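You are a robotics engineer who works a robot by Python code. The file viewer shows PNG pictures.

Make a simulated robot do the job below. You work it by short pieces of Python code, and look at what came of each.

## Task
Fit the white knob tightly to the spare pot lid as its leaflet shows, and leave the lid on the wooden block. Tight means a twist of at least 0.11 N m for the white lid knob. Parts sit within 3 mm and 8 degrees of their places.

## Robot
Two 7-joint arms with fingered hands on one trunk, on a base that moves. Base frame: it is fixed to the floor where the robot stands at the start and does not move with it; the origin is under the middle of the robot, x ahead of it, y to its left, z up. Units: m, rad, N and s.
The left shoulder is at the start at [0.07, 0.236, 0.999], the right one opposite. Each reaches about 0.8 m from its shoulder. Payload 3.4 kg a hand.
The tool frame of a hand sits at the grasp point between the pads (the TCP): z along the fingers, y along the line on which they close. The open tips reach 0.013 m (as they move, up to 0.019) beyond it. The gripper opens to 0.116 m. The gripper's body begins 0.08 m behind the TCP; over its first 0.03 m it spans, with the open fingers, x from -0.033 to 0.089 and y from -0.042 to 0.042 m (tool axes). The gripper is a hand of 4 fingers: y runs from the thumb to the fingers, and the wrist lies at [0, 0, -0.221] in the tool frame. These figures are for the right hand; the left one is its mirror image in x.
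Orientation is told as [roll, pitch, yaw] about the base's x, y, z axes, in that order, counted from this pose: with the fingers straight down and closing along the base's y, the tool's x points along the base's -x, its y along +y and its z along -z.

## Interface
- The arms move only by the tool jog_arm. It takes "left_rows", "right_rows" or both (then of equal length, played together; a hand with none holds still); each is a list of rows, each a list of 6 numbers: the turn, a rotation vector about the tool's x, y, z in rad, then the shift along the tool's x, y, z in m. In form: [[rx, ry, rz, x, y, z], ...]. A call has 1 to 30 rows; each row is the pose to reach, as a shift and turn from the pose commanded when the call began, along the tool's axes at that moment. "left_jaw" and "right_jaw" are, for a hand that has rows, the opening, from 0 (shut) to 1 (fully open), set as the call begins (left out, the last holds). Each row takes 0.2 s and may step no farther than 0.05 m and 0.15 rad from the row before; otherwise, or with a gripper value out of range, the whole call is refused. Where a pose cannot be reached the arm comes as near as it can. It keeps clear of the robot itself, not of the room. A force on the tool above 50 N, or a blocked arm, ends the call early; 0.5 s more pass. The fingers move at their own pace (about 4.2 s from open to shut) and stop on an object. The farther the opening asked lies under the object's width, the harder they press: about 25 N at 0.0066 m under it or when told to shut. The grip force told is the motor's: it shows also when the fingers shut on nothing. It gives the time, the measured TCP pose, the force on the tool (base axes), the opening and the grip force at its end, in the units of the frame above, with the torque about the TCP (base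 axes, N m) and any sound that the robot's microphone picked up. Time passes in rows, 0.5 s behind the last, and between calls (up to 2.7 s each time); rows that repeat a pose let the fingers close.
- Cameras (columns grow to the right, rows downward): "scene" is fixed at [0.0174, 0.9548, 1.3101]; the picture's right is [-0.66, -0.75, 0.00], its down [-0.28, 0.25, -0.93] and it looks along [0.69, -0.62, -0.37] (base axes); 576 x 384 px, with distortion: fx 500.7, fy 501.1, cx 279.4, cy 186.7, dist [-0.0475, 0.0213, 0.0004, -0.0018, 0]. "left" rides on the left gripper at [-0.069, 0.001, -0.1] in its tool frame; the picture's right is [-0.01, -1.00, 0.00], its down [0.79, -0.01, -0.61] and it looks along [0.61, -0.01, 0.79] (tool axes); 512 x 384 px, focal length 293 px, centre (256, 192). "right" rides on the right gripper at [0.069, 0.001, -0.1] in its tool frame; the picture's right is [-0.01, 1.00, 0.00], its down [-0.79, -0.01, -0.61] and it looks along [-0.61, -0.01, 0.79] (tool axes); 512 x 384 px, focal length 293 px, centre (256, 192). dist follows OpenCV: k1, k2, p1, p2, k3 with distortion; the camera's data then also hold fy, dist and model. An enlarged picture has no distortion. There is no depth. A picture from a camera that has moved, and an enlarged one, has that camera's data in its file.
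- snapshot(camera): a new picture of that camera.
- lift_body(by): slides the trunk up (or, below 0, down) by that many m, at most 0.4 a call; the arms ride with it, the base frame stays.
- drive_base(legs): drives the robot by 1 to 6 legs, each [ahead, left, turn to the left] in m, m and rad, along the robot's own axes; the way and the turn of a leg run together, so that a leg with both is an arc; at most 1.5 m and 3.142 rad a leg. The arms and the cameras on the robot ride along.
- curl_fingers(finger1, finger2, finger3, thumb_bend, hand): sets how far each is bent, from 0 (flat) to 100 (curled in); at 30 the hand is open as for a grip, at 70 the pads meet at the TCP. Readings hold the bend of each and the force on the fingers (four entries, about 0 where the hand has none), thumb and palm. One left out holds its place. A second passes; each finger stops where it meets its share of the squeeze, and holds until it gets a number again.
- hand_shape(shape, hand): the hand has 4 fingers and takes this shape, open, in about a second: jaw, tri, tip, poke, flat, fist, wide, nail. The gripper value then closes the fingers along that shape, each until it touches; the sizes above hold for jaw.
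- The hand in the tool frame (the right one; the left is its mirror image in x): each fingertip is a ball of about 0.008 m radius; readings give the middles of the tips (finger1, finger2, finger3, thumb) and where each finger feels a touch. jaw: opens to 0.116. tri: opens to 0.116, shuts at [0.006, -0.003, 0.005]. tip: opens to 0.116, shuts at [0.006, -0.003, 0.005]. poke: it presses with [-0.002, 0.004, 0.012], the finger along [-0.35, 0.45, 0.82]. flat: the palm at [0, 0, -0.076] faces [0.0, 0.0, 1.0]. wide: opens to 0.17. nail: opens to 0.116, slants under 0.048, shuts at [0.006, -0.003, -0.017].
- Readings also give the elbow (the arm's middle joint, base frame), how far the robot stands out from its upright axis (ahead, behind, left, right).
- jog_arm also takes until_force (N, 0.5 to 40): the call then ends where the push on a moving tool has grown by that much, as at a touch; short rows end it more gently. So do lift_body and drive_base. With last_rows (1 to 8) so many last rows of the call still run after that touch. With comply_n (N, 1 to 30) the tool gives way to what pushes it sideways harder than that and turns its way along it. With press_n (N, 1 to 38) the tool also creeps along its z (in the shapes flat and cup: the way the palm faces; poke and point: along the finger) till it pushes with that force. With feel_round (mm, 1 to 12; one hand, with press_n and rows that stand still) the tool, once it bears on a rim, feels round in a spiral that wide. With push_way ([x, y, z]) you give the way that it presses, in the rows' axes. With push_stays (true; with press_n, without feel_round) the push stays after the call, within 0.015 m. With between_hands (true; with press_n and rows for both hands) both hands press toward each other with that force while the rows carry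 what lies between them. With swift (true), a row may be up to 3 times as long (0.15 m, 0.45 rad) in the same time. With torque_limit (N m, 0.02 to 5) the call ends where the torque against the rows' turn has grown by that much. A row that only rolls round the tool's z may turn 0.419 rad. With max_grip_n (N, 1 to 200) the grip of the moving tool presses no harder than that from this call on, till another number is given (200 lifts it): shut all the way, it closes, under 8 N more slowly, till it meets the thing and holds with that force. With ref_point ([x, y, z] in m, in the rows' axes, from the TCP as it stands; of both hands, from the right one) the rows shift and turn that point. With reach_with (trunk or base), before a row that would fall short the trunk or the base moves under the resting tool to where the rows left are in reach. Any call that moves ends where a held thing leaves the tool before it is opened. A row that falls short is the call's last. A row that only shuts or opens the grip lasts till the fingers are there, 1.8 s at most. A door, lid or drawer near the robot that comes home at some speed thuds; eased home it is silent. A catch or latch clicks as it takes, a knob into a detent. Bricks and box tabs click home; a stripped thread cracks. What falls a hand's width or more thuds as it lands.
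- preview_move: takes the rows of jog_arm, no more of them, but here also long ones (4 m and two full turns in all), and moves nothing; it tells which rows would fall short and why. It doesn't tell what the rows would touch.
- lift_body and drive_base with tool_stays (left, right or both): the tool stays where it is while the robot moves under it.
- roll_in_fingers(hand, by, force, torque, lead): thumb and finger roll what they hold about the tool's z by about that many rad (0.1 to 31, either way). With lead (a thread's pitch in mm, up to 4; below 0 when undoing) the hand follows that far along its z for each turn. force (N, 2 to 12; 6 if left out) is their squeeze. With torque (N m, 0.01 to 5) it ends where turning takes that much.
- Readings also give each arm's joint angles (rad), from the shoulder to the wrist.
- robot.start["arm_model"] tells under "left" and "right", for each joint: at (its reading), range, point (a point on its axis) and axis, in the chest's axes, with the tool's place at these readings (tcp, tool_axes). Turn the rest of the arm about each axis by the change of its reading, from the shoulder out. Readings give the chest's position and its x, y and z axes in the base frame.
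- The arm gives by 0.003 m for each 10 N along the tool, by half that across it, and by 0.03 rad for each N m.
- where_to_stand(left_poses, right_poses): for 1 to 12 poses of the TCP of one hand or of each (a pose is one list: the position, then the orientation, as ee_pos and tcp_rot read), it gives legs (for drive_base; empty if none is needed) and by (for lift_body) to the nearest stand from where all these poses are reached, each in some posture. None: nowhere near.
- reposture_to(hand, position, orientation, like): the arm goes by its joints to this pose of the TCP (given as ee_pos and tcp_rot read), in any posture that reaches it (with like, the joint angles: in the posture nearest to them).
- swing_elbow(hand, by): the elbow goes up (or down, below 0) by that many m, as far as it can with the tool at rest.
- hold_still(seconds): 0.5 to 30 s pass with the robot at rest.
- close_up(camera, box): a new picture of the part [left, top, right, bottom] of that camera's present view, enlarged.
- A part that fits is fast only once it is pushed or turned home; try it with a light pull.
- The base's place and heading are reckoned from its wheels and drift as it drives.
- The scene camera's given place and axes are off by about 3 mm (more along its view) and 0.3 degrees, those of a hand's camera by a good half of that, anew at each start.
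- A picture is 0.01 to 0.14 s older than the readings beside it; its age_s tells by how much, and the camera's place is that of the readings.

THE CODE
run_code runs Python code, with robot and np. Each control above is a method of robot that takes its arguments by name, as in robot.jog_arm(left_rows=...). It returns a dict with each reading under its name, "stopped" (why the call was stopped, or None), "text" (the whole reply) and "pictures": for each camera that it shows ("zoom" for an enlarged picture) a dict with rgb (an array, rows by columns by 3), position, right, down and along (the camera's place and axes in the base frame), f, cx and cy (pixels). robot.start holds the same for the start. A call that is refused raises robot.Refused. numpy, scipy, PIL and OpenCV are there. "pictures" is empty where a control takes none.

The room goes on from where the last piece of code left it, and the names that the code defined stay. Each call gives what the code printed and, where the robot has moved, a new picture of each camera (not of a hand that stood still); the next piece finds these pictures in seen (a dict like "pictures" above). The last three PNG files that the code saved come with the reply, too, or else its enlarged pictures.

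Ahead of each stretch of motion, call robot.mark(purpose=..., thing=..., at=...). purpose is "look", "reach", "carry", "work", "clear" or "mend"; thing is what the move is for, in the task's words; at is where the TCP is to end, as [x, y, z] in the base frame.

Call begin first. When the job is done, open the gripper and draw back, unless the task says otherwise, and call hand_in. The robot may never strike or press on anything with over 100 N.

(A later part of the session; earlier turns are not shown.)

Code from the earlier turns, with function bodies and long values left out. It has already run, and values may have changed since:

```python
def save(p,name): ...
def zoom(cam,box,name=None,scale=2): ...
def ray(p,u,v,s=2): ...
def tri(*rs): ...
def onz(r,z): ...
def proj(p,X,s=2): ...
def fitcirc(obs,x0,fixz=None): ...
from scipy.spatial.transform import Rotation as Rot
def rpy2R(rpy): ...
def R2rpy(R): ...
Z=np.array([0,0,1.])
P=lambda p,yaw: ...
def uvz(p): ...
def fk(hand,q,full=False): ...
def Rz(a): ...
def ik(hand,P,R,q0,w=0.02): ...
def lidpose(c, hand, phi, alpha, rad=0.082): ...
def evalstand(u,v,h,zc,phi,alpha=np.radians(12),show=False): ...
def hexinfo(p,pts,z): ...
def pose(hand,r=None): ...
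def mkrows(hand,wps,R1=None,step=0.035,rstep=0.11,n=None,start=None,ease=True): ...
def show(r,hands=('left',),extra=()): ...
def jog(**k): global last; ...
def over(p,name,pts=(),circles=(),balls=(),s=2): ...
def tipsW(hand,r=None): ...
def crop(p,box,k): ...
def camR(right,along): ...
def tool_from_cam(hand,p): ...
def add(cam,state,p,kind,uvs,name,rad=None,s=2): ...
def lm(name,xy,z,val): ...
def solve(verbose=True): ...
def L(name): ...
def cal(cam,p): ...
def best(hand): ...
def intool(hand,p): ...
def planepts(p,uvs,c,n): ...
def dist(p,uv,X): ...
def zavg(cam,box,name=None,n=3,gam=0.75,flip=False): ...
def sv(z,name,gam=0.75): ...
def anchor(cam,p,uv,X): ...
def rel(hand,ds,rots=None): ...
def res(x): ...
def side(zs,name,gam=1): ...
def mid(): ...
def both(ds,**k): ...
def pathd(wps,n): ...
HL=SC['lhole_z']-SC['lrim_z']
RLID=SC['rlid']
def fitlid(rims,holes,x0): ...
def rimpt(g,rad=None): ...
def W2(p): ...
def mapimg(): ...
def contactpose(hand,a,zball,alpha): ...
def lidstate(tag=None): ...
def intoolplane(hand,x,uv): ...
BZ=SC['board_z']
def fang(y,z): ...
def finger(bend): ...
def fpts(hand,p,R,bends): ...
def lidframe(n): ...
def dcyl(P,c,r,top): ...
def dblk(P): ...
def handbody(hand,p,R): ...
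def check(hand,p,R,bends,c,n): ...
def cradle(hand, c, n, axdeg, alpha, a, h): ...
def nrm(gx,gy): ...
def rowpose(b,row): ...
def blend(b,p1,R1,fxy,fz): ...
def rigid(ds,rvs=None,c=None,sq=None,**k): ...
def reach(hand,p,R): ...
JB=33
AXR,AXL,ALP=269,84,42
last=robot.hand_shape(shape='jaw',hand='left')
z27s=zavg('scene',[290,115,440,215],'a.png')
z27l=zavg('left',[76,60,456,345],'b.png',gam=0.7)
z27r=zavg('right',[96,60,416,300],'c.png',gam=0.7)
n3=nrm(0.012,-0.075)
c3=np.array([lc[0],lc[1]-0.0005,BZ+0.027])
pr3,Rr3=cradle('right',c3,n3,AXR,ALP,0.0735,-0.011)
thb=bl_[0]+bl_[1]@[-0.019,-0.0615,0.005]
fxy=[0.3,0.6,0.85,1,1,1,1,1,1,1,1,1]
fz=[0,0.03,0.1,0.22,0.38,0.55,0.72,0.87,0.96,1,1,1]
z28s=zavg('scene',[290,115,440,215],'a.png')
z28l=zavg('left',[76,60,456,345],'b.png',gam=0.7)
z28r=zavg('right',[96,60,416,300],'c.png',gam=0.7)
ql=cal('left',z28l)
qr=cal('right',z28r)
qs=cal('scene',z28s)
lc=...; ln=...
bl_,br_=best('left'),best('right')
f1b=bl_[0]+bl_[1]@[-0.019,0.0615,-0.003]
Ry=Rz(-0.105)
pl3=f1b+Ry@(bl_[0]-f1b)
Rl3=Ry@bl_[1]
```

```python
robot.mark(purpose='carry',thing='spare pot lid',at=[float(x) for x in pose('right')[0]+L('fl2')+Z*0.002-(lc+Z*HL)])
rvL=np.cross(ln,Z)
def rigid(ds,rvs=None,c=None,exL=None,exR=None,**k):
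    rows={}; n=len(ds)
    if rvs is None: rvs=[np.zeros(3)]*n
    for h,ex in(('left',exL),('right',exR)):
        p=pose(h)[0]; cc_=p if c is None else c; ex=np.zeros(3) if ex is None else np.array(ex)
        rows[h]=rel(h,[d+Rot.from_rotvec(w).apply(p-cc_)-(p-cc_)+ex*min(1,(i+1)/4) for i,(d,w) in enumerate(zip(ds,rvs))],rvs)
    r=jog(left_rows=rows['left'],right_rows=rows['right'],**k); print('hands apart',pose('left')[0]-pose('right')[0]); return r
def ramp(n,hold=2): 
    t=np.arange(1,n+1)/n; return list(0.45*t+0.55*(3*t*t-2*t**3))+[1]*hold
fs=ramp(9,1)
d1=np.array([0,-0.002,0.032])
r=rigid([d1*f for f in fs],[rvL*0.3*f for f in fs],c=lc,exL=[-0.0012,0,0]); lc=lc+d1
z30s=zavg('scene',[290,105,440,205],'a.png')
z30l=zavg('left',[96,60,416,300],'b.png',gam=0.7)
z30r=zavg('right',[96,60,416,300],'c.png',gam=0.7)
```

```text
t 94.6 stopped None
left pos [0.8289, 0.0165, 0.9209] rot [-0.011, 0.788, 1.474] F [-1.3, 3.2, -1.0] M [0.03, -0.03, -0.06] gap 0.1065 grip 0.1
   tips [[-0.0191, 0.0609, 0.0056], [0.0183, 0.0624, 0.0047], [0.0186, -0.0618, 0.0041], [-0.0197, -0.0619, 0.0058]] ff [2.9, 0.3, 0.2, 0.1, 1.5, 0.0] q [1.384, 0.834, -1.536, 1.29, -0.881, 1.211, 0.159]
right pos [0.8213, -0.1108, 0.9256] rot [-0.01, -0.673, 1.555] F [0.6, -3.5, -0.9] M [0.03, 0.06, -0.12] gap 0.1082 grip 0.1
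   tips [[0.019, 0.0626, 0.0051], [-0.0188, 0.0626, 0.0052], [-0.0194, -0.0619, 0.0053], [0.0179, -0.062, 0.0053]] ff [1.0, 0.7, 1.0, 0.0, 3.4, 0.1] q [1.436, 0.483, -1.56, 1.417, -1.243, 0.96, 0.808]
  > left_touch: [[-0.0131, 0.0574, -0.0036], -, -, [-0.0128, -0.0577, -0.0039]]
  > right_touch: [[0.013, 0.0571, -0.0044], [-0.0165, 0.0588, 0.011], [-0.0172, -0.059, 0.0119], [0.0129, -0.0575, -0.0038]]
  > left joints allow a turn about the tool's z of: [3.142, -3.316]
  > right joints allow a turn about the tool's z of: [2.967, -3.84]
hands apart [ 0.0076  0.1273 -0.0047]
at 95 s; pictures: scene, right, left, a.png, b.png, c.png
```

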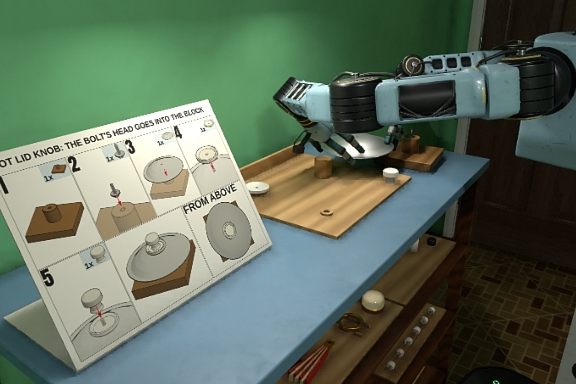

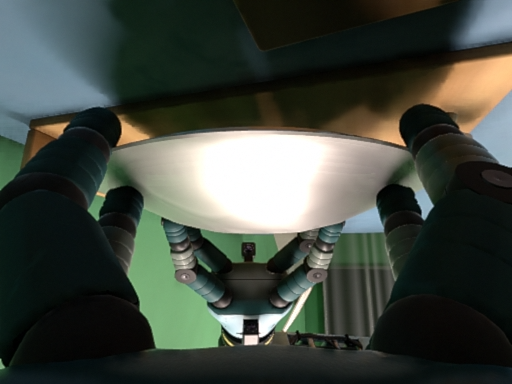

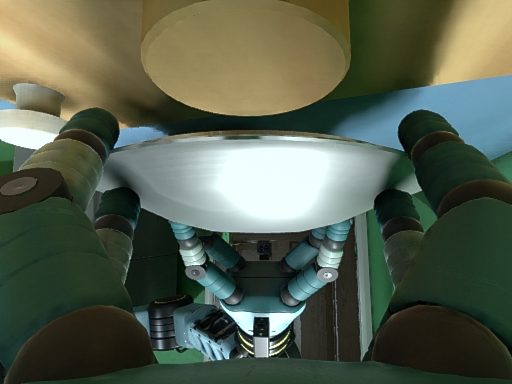

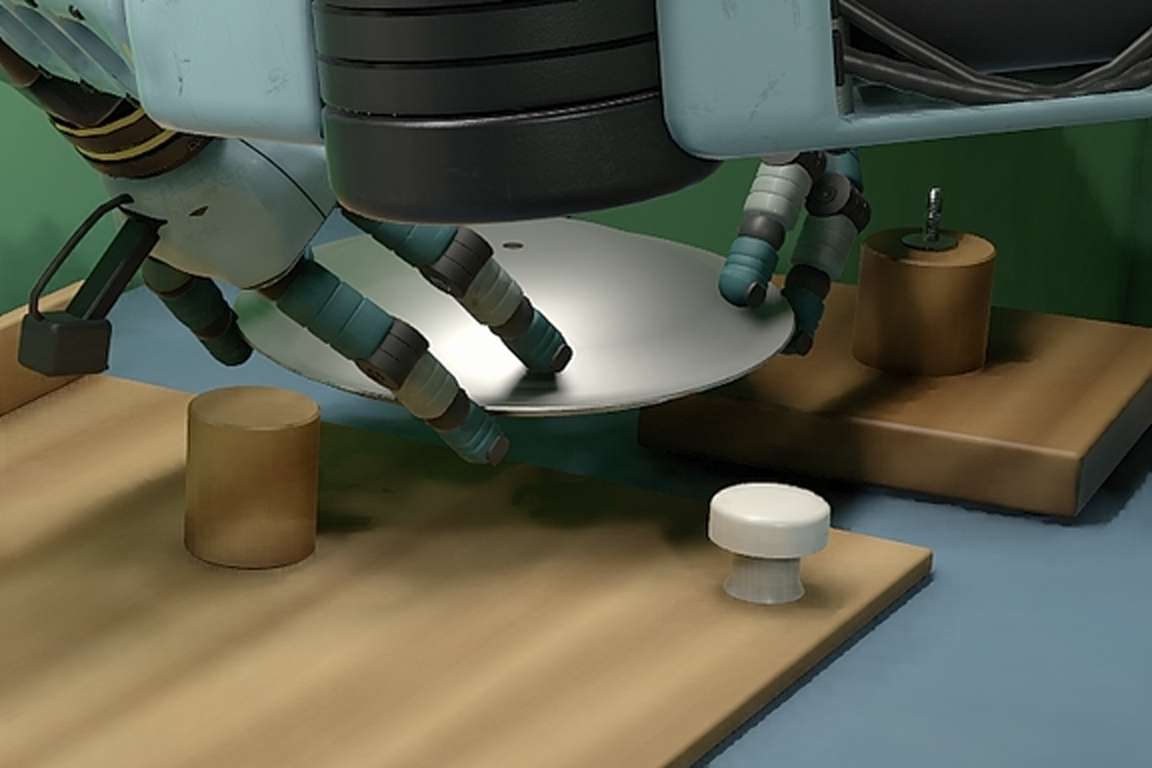

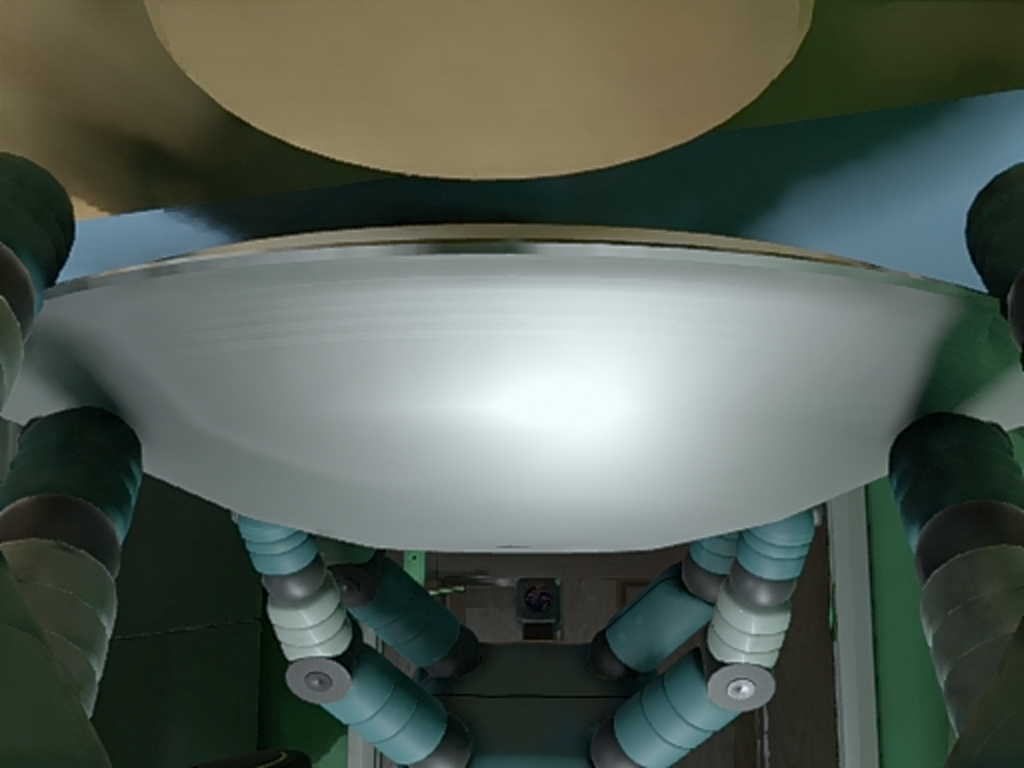

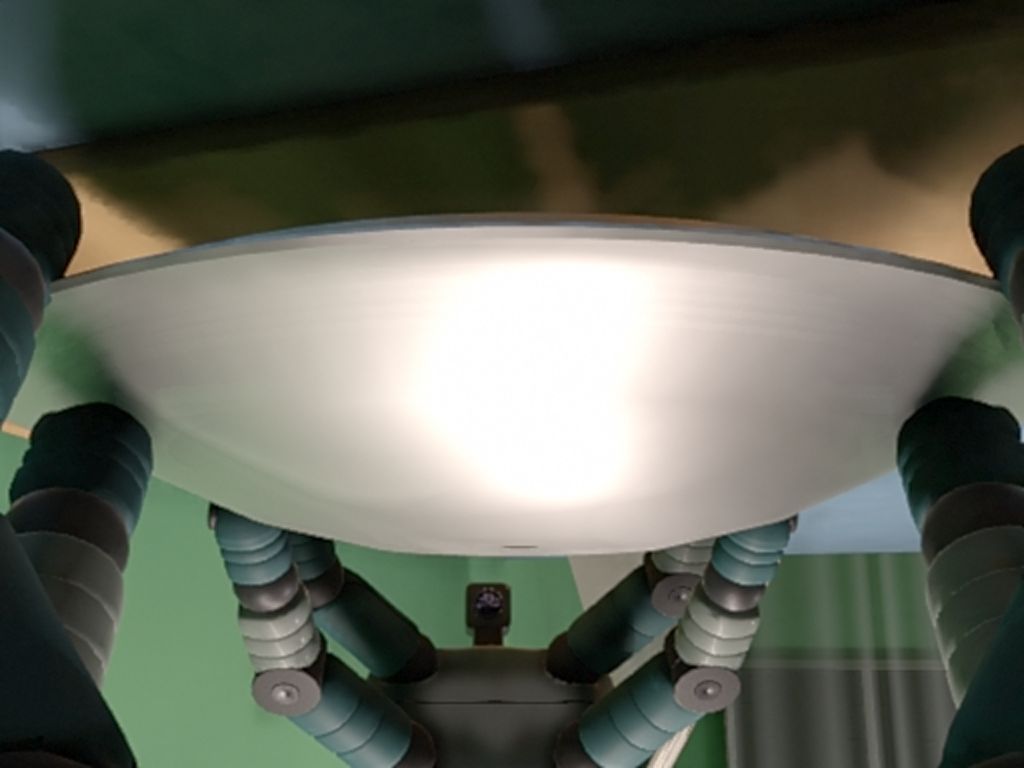

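```python
ql=cal('left',z30l); qr=cal('right',z30r); qs=cal('scene',z30s)
lc,ln=fitlid([(qs,[(236,318),(260,350),(320,381),(390,398),(520,410),(600,406),(690,389),(760,361),(796,320)]),
 (ql,[(55,295),(130,276),(200,264),(330,251),(450,246),(600,246),(700,252),(830,267),(950,288)]),
 (qr,[(55,286),(100,271),(200,251),(330,233),(450,226),(600,227),(700,232),(830,247),(950,271)])],[(qr,(519,547)),(ql,(513,547)),(qs,(513.5,245))],[0.82,-0.046,0.92,0,0.05])
rvL=np.cross(ln,Z)
Dh=(L('tip2')-lc)*[1,1,0]; upz=0.962-lc[2]
ds=pathd([Z*upz*0.5+Dh*[0,0.02,0],Z*upz*0.9+Dh*[0.05,0.13,0],Z*upz+Dh*[0.25,0.3,0],Z*upz+Dh*0.48],19)
rvs=[rvL*min(1,(i+1)/12) for i in range(19)]
bl_,br_=best('left'),best('right')
for i in (3,6,9,12):
    Rw=Rot.from_rotvec(rvs[i]).as_matrix(); p=lc+ds[i]+Rw@(br_[0]-lc); B=handbody('right',p,Rw@br_[1]); F=np.vstack(fpts('right',p,Rw@br_[1],[JB]*4))
    print(i,ds[i],'bolt-body',dcyl(B,L('tip2'),0.003,0.9422).min(),'bolt-finger',dcyl(F,L('tip2'),0.003,0.9422).min()-0.009)
pv=robot.preview_move(left_rows=rel('left',ds),right_rows=rel('right',ds)); print(pv['text'][:60])
if 'every row is in reach' in pv['text']:
    r=rigid(ds,rvs,c=lc,exL=[-0.001,-0.0008,0]); lc=lc+ds[-1]
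    z31l=zavg('left',[96,60,416,300],'b.png',gam=0.7)
    z31r=zavg('right',[96,60,416,300],'c.png',gam=0.7)
```

```text
lid [ 0.823  -0.0469  0.9186  0.0056  0.0458] tilt 2.642494951089132 maxres 2.3411398758403905
3 [ 0.     -0.0025  0.0182] bolt-body 0.03621674266492256 bolt-finger 0.05382237584994103
6 [-0.0011 -0.0136  0.0342] bolt-body 0.048755130304939144 bolt-finger 0.05430973763110273
9 [-0.0058 -0.0336  0.0416] bolt-body 0.05818091355381394 bolt-finger 0.04518064478998993
12 [-0.0135 -0.0538  0.0434] bolt-body 0.060952350298643994 bolt-finger 0.03525771353963194
every row is in reach
left fingertips at the last pose, as n
t 99.1 stopped None
left pos [0.8039, -0.0666, 0.9669] rot [-0.008, 0.745, 1.479] F [0.4, 4.3, -0.8] M [0.01, -0.08, -0.01] gap 0.1084 grip 0.1
   tips [[-0.0187, 0.0622, 0.0042], [0.0183, 0.0624, 0.0047], [0.0194, -0.0618, 0.0051], [-0.0197, -0.0619, 0.0058]] ff [3.0, 0.2, 1.1, 0.0, 2.1, 0.0] q [1.504, 0.771, -1.569, 1.517, -0.974, 1.101, 0.478]
right pos [0.7975, -0.1932, 0.9663] rot [-0.019, -0.725, 1.561] F [0.3, -4.5, -0.4] M [0.08, 0.04, -0.04] gap 0.1078 grip 0.0
   tips [[0.019, 0.0626, 0.0051], [-0.0188, 0.0626, 0.0052], [-0.0194, -0.0619, 0.0053], [0.0179, -0.062, 0.0053]] ff [1.9, 1.3, 1.0, 0.0, 3.4, 0.1] q [1.438, 0.799, -1.48, 1.66, -1.162, 1.026, 0.733]
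  > left_touch: [[-0.0132, 0.0567, -0.0041], -, [0.0151, -0.0593, 0.0103], [-0.0128, -0.0565, -0.0052]]
  > right_touch: [[0.012, 0.0574, -0.0053], [-0.0161, 0.0589, 0.0107], [-0.0164, -0.0591, 0.0112], [0.0131, -0.058, -0.0041]]
  > left joints allow a turn about the tool's z of: [3.491, -2.967]
  > right joints allow a turn about the tool's z of: [2.967, -3.665]
hands apart [0.0064 0.1266 0.0006]
at 99 s; pictures: scene, right, left, b.png, c.png
```

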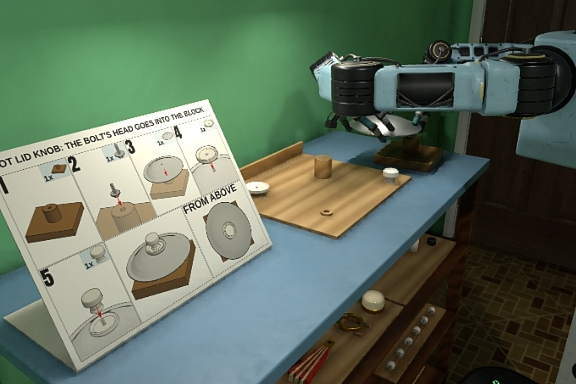

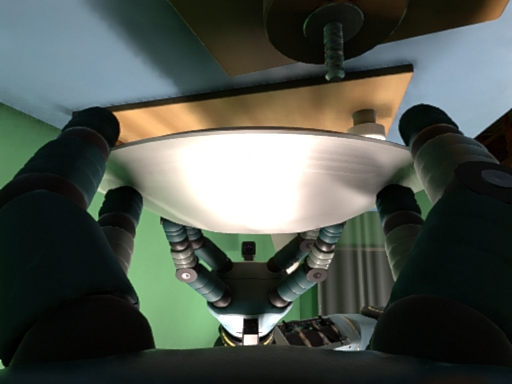

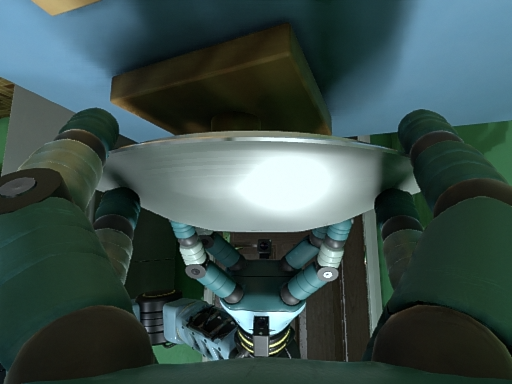

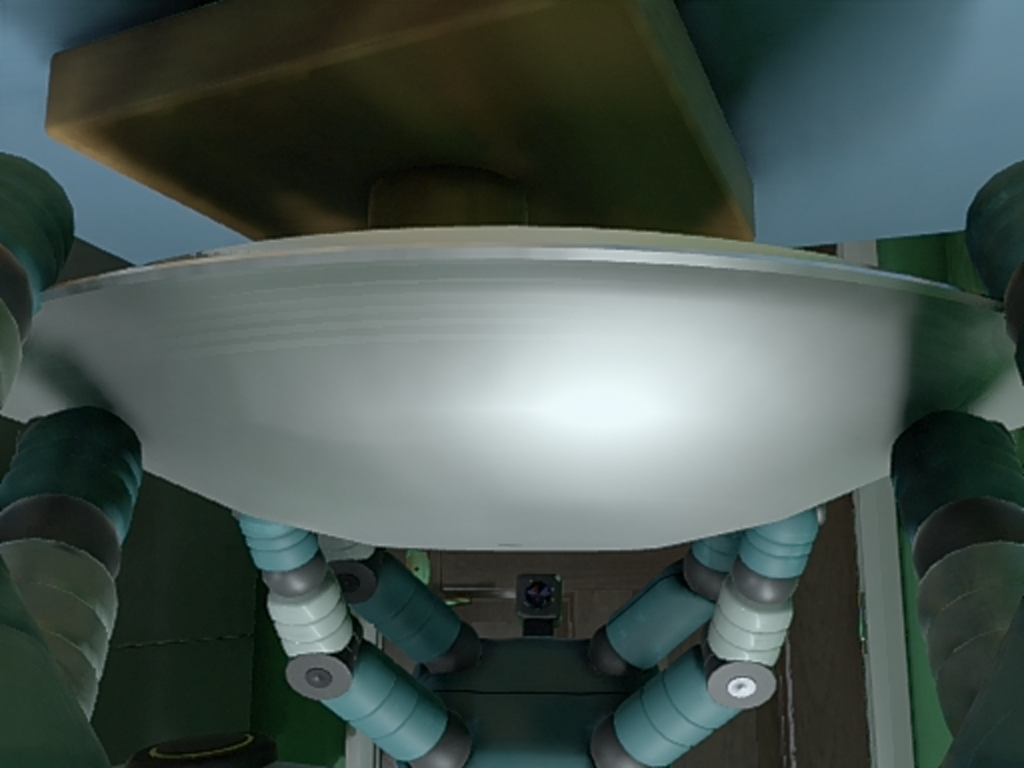

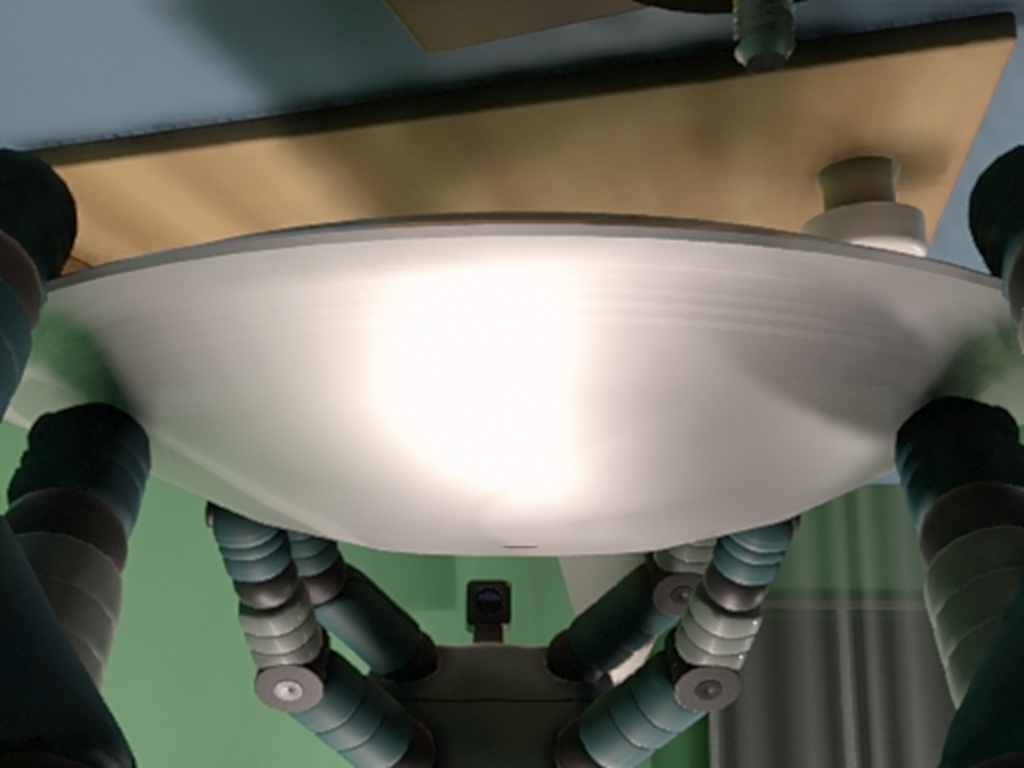

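```python
z31t=zavg('right',[293,30,373,90]); sv(z31t,'/tmp/t.png',0.6)
ql=cal('left',z31l); qr=cal('right',z31r)
lc,ln=fitlid([(ql,[(55,292),(130,274),(200,263),(330,254),(450,252),(600,253),(700,259),(830,273),(950,293)]),
 (qr,[(55,285),(100,272),(200,253),(330,235),(450,228),(600,228),(700,233),(830,247),(950,271)])],[(qr,(520,547)),(ql,(510,545))],[0.8,-0.13,0.96,0,0.0])
D=np.array([*L('tip2')[:2],0.929])-lc; Dh=D*[1,1,0]; print(D)
ds=pathd([Dh*0.45,Dh*0.8+Z*D[2]*0.3,Dh*0.98+Z*D[2]*0.7,D],17); ds+=[ds[-1]]
r=rigid(ds); lc=lc+ds[-1]
z32s=zavg('scene',[360,110,465,180],'a.png',gam=0.6)
z32l=zavg('left',[96,20,416,260],'b.png',gam=0.55)
z32r=zavg('right',[96,20,416,260],'c.png',gam=0.55)
```

```text
lid [ 0.7984 -0.1268  0.9623 -0.0105 -0.0144] tilt 1.021655922825284 maxres 1.4386604262888354
[-0.0266 -0.0932 -0.0333]
t 103.0 stopped None
left pos [0.776, -0.1615, 0.935] rot [-0.014, 0.738, 1.474] F [0.2, 3.4, -1.1] M [-0.03, -0.02, -0.03] gap 0.1078 grip 0.1
   tips [[-0.0187, 0.0622, 0.0042], [0.0183, 0.0624, 0.0047], [0.0194, -0.0618, 0.0051], [-0.0197, -0.0619, 0.0058]] ff [2.2, 0.4, 0.8, 0.0, 1.6, 0.1] q [1.475, 0.59, -1.634, 1.58, -1.107, 0.908, 0.679]
right pos [0.7684, -0.2875, 0.9342] rot [-0.022, -0.726, 1.565] F [0.2, -3.1, -0.9] M [0.06, 0.04, 0.0] gap 0.1066 grip 0.1
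   tips [[0.0188, 0.0619, 0.0039], [-0.0188, 0.0626, 0.0052], [-0.0194, -0.0619, 0.0053], [0.0195, -0.0621, 0.0058]] ff [2.0, 1.2, 0.9, 0.0, 2.0, 0.0] q [1.325, 1.082, -1.452, 1.765, -1.098, 1.051, 0.513]
  > left_touch: [[-0.0129, 0.0561, -0.0048], -, [0.0171, -0.0593, 0.0119], [-0.0137, -0.0571, -0.0048]]
  > right_touch: [[0.0125, 0.0572, -0.0038], [-0.0158, 0.0594, 0.0096], [-0.0173, -0.0588, 0.0107], [0.0135, -0.0571, -0.0036]]
  > left joints allow a turn about the tool's z of: [3.665, -3.142]
  > right joints allow a turn about the tool's z of: [2.618, -3.491]
hands apart [0.0076 0.126  0.0008]
at 103 s; pictures: scene, right, left, a.png, b.png, c.png
```

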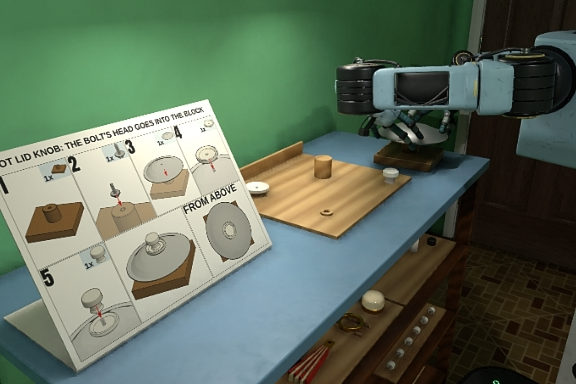

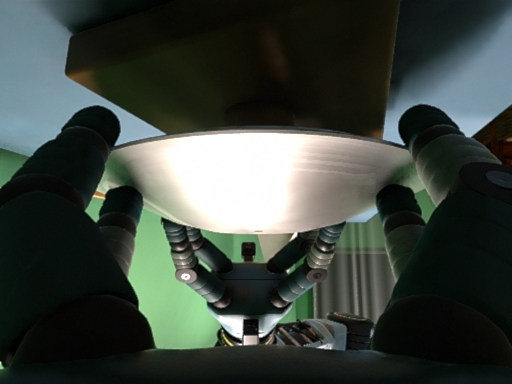

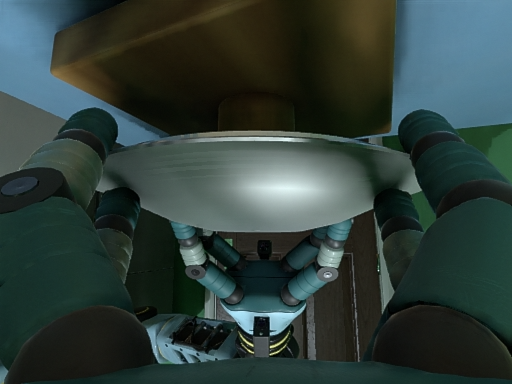

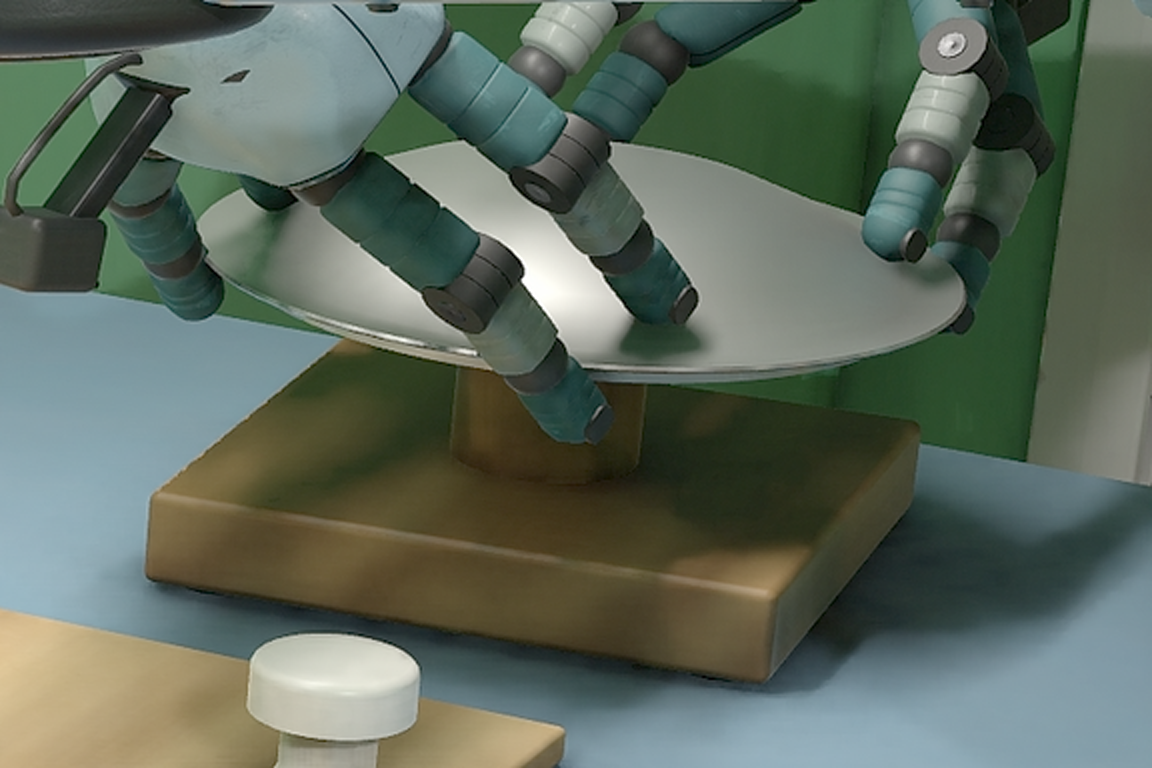

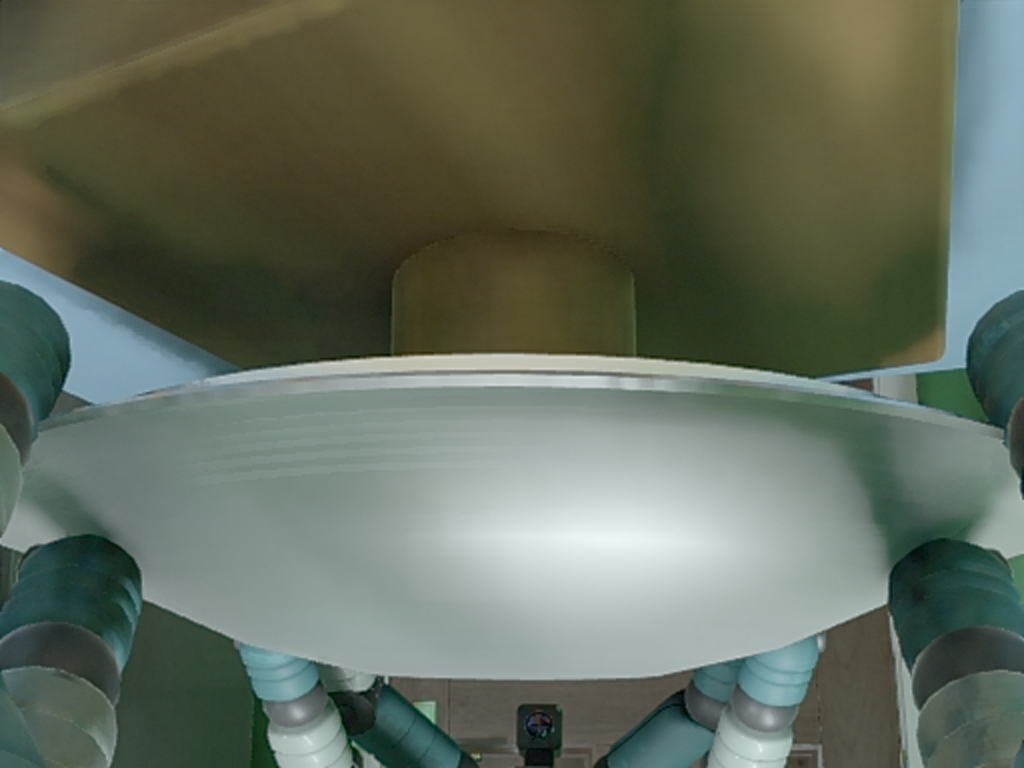

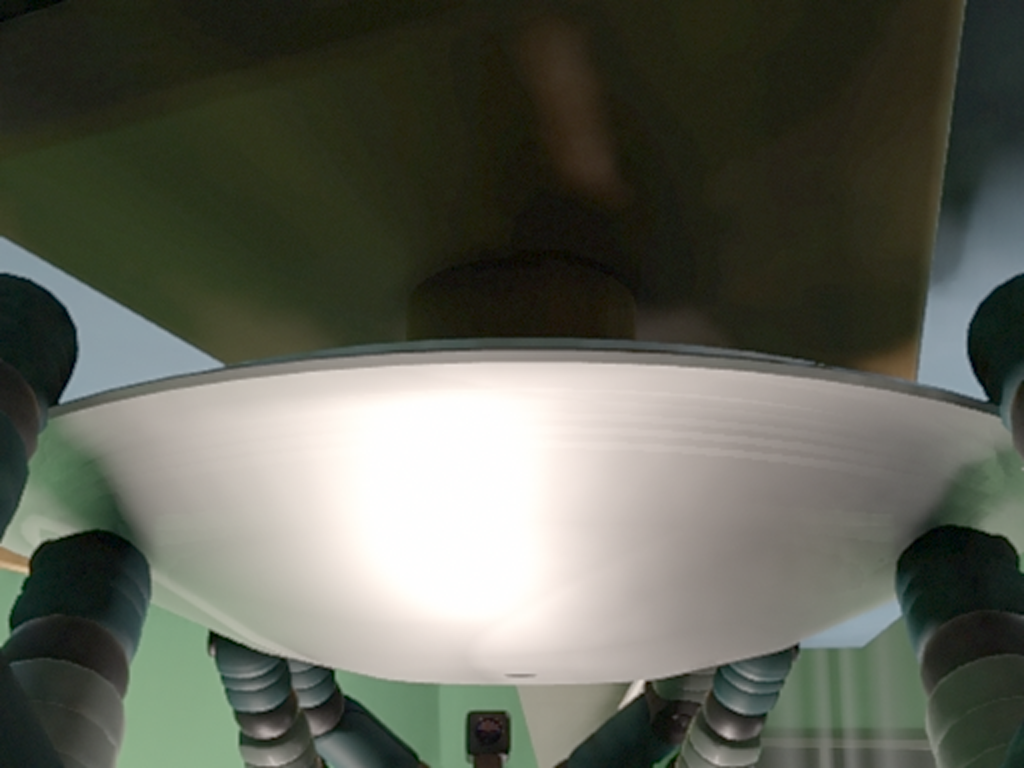

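```python
rs_=[(198,232),(215,205),(260,294),(330,326),(420,349),(620,370),(720,372),(820,364),(900,346),(950,322),(967,295)]
rl_=[(55,423),(130,404),(200,392),(330,383),(450,380),(600,381),(700,387),(830,401),(950,422)]
rr2=[(55,411),(100,398),(200,379),(330,363),(450,356),(600,357),(700,362),(830,376),(950,399)]
qs,ql,qr=cal('scene',z32s),cal('left',z32l),cal('right',z32r)
c_,n_=fitlid([(qs,rs_),(ql,rl_),(qr,rr2)],[(qr,(520,675))],[0.77,-0.22,0.929,0,0])
fitlid([(qs,rs_)],[(qr,(520,675)),(ql,(510,674))],[0.77,-0.22,0.929,0,0])
S=L('sock')
for q,nm in((qs,'a.png'),(ql,'b.png'),(qr,'c.png')):
    over(q,nm,pts=[c_+n_*HL,L('tip2')],circles=[(c_,RLID),(S,0.024),([S[0],S[1],0.8764],0.024)])
print(best('left')[0],best('right')[0])
```

```text
lid [ 0.7711 -0.2244  0.929  -0.0106 -0.0025] tilt 0.6240788929170562 maxres 1.379291439465289
lid [ 0.7707 -0.2237  0.929  -0.009  -0.0096] tilt 0.7547067664404145 maxres 1.1228202035045995
[ 0.7765 -0.1612  0.9339] [ 0.7689 -0.2873  0.9336]
at 103 s; pictures: a.png, b.png, c.png
```

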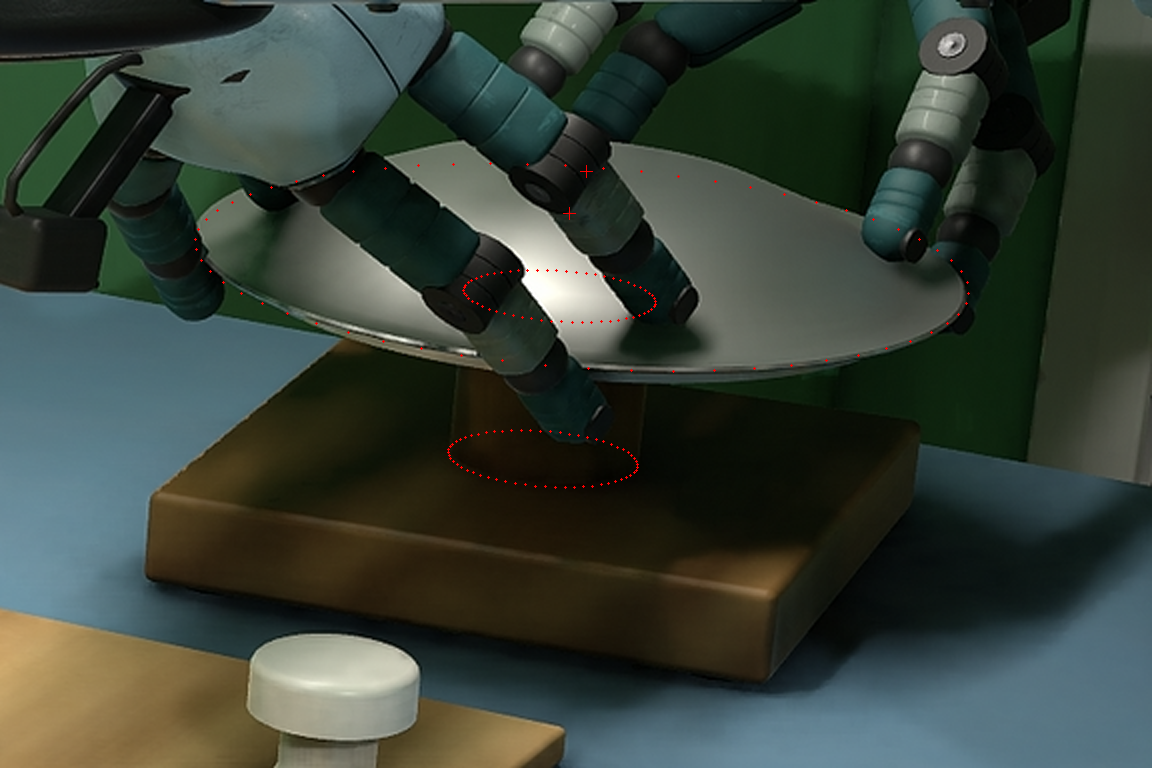

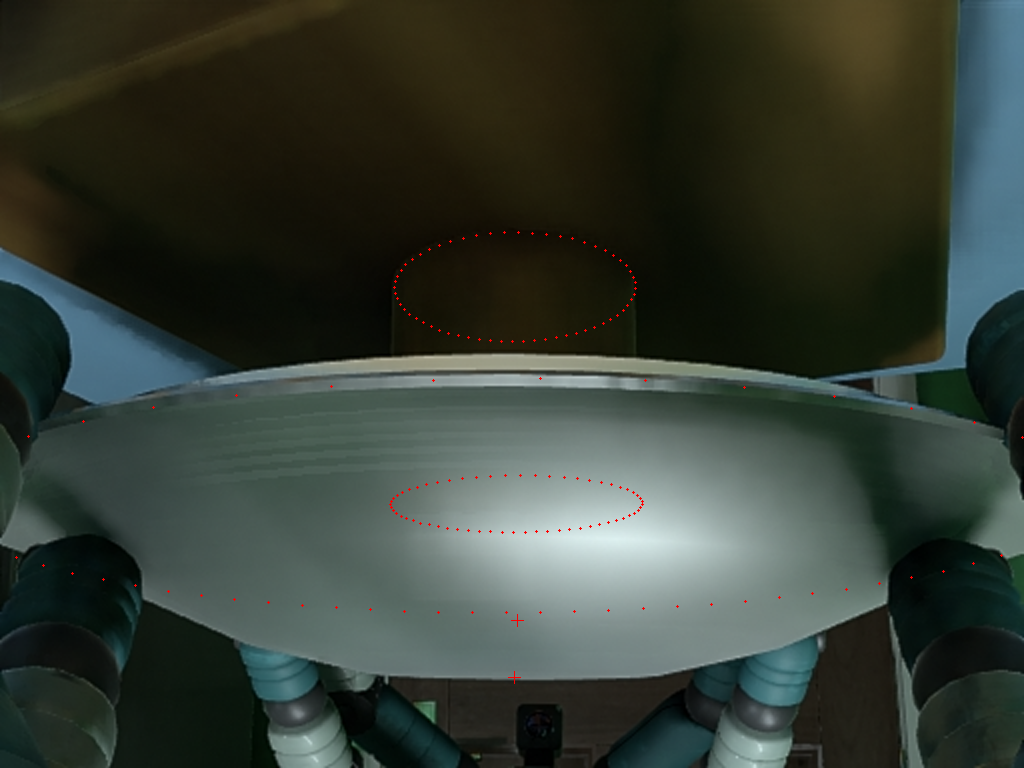

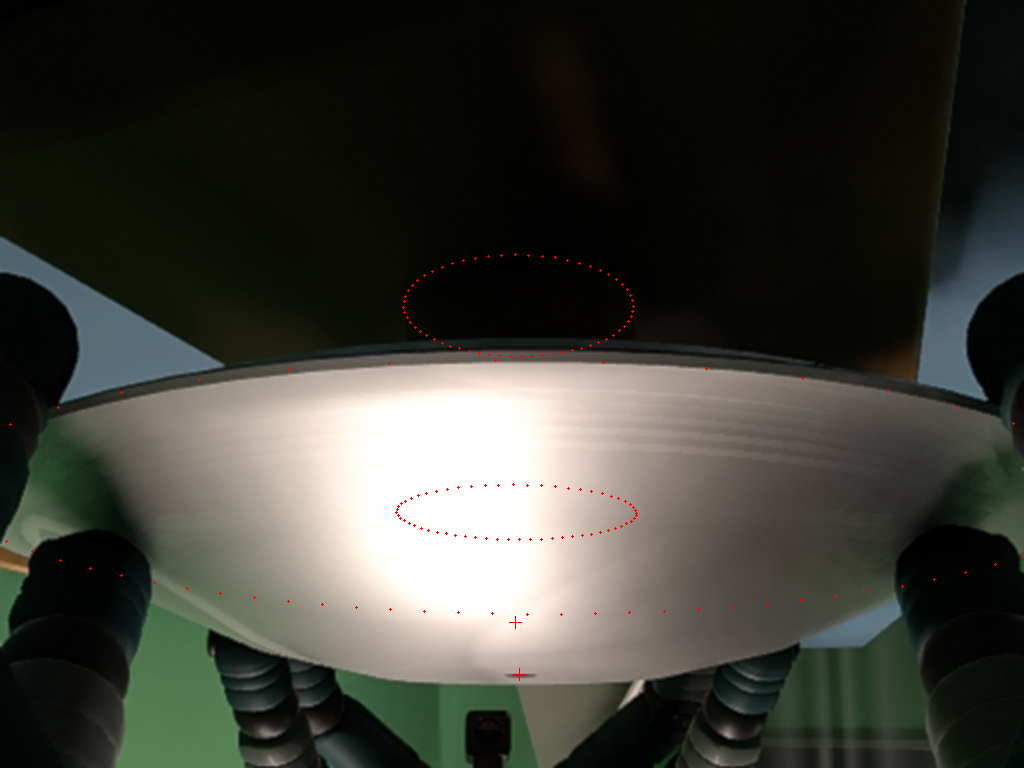

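```python
zb=zoom('scene',[396,123,426,143]); qb=cal('scene',zb)
print('tip2 proj',proj(qb,L('tip2')),'sock',proj(qb,L('sock')))
qa=anchor('scene',zb,(609,269),L('tip2')); dS=qa['position']-qb['position']; print('dS',dS)
def scn(p):
    q=cal('scene',p); q['position']=q['position']+dS; return q
za=zavg('scene',[372,122,396,138],'a.png'); zc=zavg('scene',[434,126,458,142],'b.png')
over(scn(za),'a.png',circles=[(c_,RLID)]); over(scn(zc),'b.png',circles=[(c_,RLID)])
zd=zavg('right',[196,80,316,170],'c.png',n=6,gam=0.45)
```

```text
tip2 proj [[608.3272 267.0689]] sock [[580.9093 495.8187]]
dS [0.0001 0.     0.0002]
at 103 s; pictures: a.png, b.png, c.png
```

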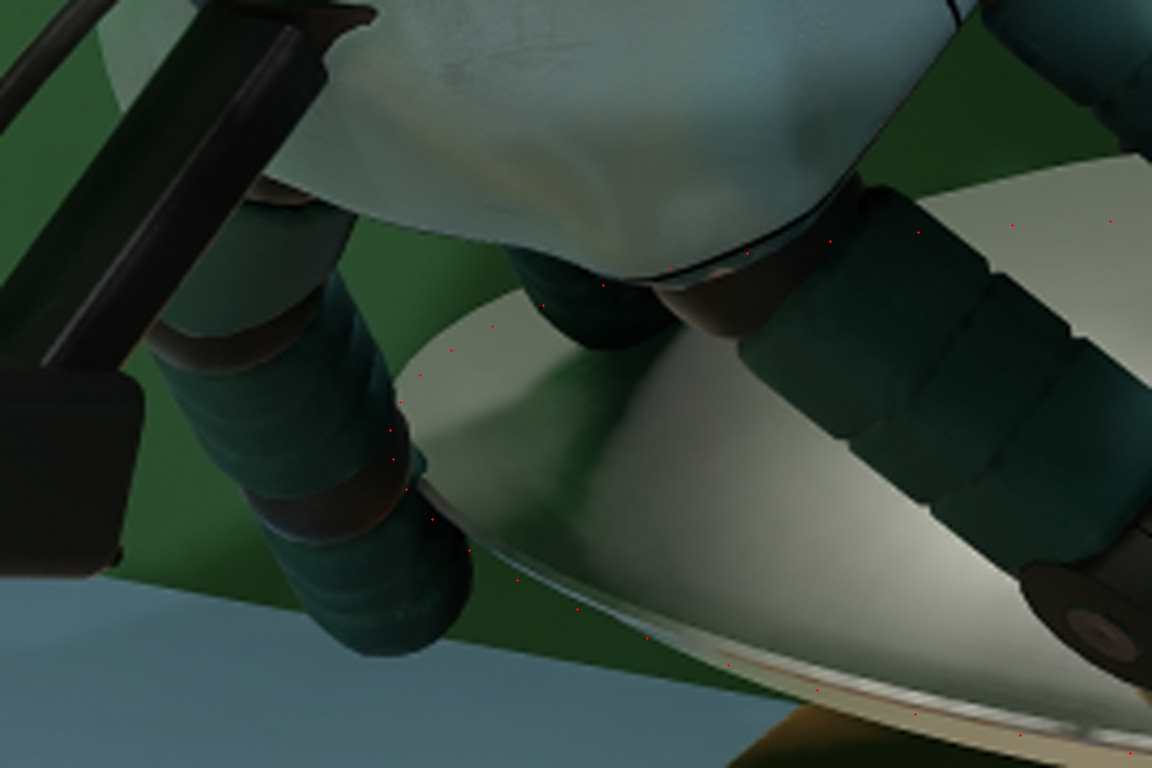

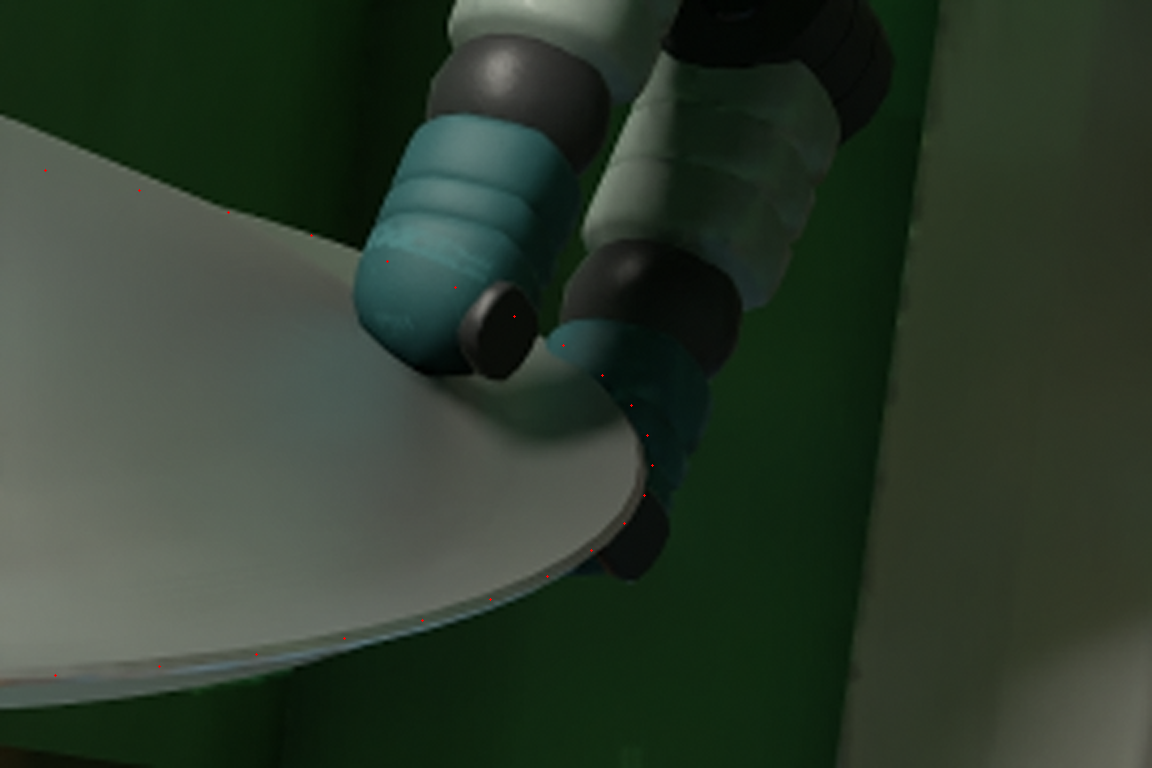

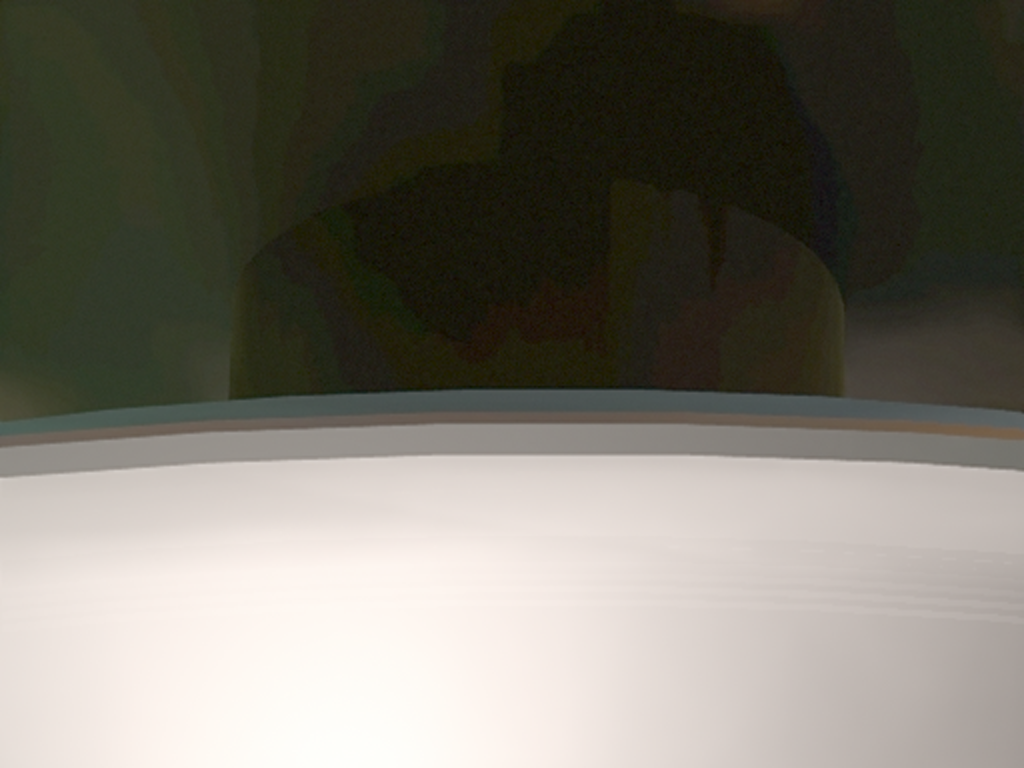

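```python
d=np.array([0.0005,0.0042,-0.006])
robot.mark(purpose='carry',thing='spare pot lid',at=[float(v) for v in pose('left')[0]+d+[0,0,-0.024]])
rigid([d*t for t in ramp(4,1)])
print(best('left')[0],best('right')[0])
z33s=zavg('scene',[434,126,458,142]); z33l=zavg('left',[96,20,416,260]); z33r=zavg('right',[96,20,416,260])
c1=c_+d
for q,nm in((scn(z33s),'a.png'),(cal('left',z33l),'b.png'),(cal('right',z33r),'c.png')):
    q=dict(q); q['rgb']=255*(np.asarray(q['rgb'])/255)**0.6
    over(q,nm,pts=[L('tip2')],circles=[(c1,RLID),([S[0],S[1],0.8764],0.024)])
    print(proj(q,c1+n_*HL))
```

```text
t 104.6 stopped None
left pos [0.7767, -0.1573, 0.9279] rot [-0.014, 0.738, 1.472] F [-0.7, 3.1, -1.3] M [-0.04, -0.01, -0.02] gap 0.1074 grip 0.0
   tips [[-0.0187, 0.0622, 0.0042], [0.0183, 0.0624, 0.0047], [0.0194, -0.0618, 0.0051], [-0.0194, -0.0607, 0.0045]] ff [2.6, 0.4, 0.7, 0.1, 2.0, 0.1] q [1.496, 0.595, -1.674, 1.578, -1.073, 0.887, 0.651]
right pos [0.7696, -0.2835, 0.927] rot [-0.021, -0.726, 1.562] F [0.5, -3.5, 0.4] M [0.05, 0.04, 0.0] gap 0.1066 grip 0.1
   tips [[0.0191, 0.0616, 0.0046], [-0.0188, 0.0626, 0.0052], [-0.0194, -0.0619, 0.0053], [0.0191, -0.0608, 0.0042]] ff [2.0, 1.2, 0.8, 0.1, 2.5, 0.1] q [1.337, 1.072, -1.482, 1.763, -1.094, 1.03, 0.511]
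  > left_touch: [[-0.0127, 0.0572, -0.0037], [0.0163, 0.0587, 0.0109], [0.0163, -0.0587, 0.0109], [-0.0128, -0.057, -0.0043]]
  > right_touch: [[0.0134, 0.057, -0.0045], [-0.0149, 0.0586, 0.0114], [-0.0168, -0.0583, 0.0106], [0.0139, -0.0563, -0.0035]]
  > left joints allow a turn about the tool's z of: [3.665, -3.142]
  > right joints allow a turn about the tool's z of: [2.618, -3.491]
hands apart [0.0071 0.1262 0.0009]
[ 0.7775 -0.1571  0.9282] [ 0.769  -0.2842  0.9274]
[[-451.2939  197.2459]]
[[511.343  672.2952]]
[[515.5622 675.0806]]
at 105 s; pictures: scene, right, left, a.png, b.png, c.png
```

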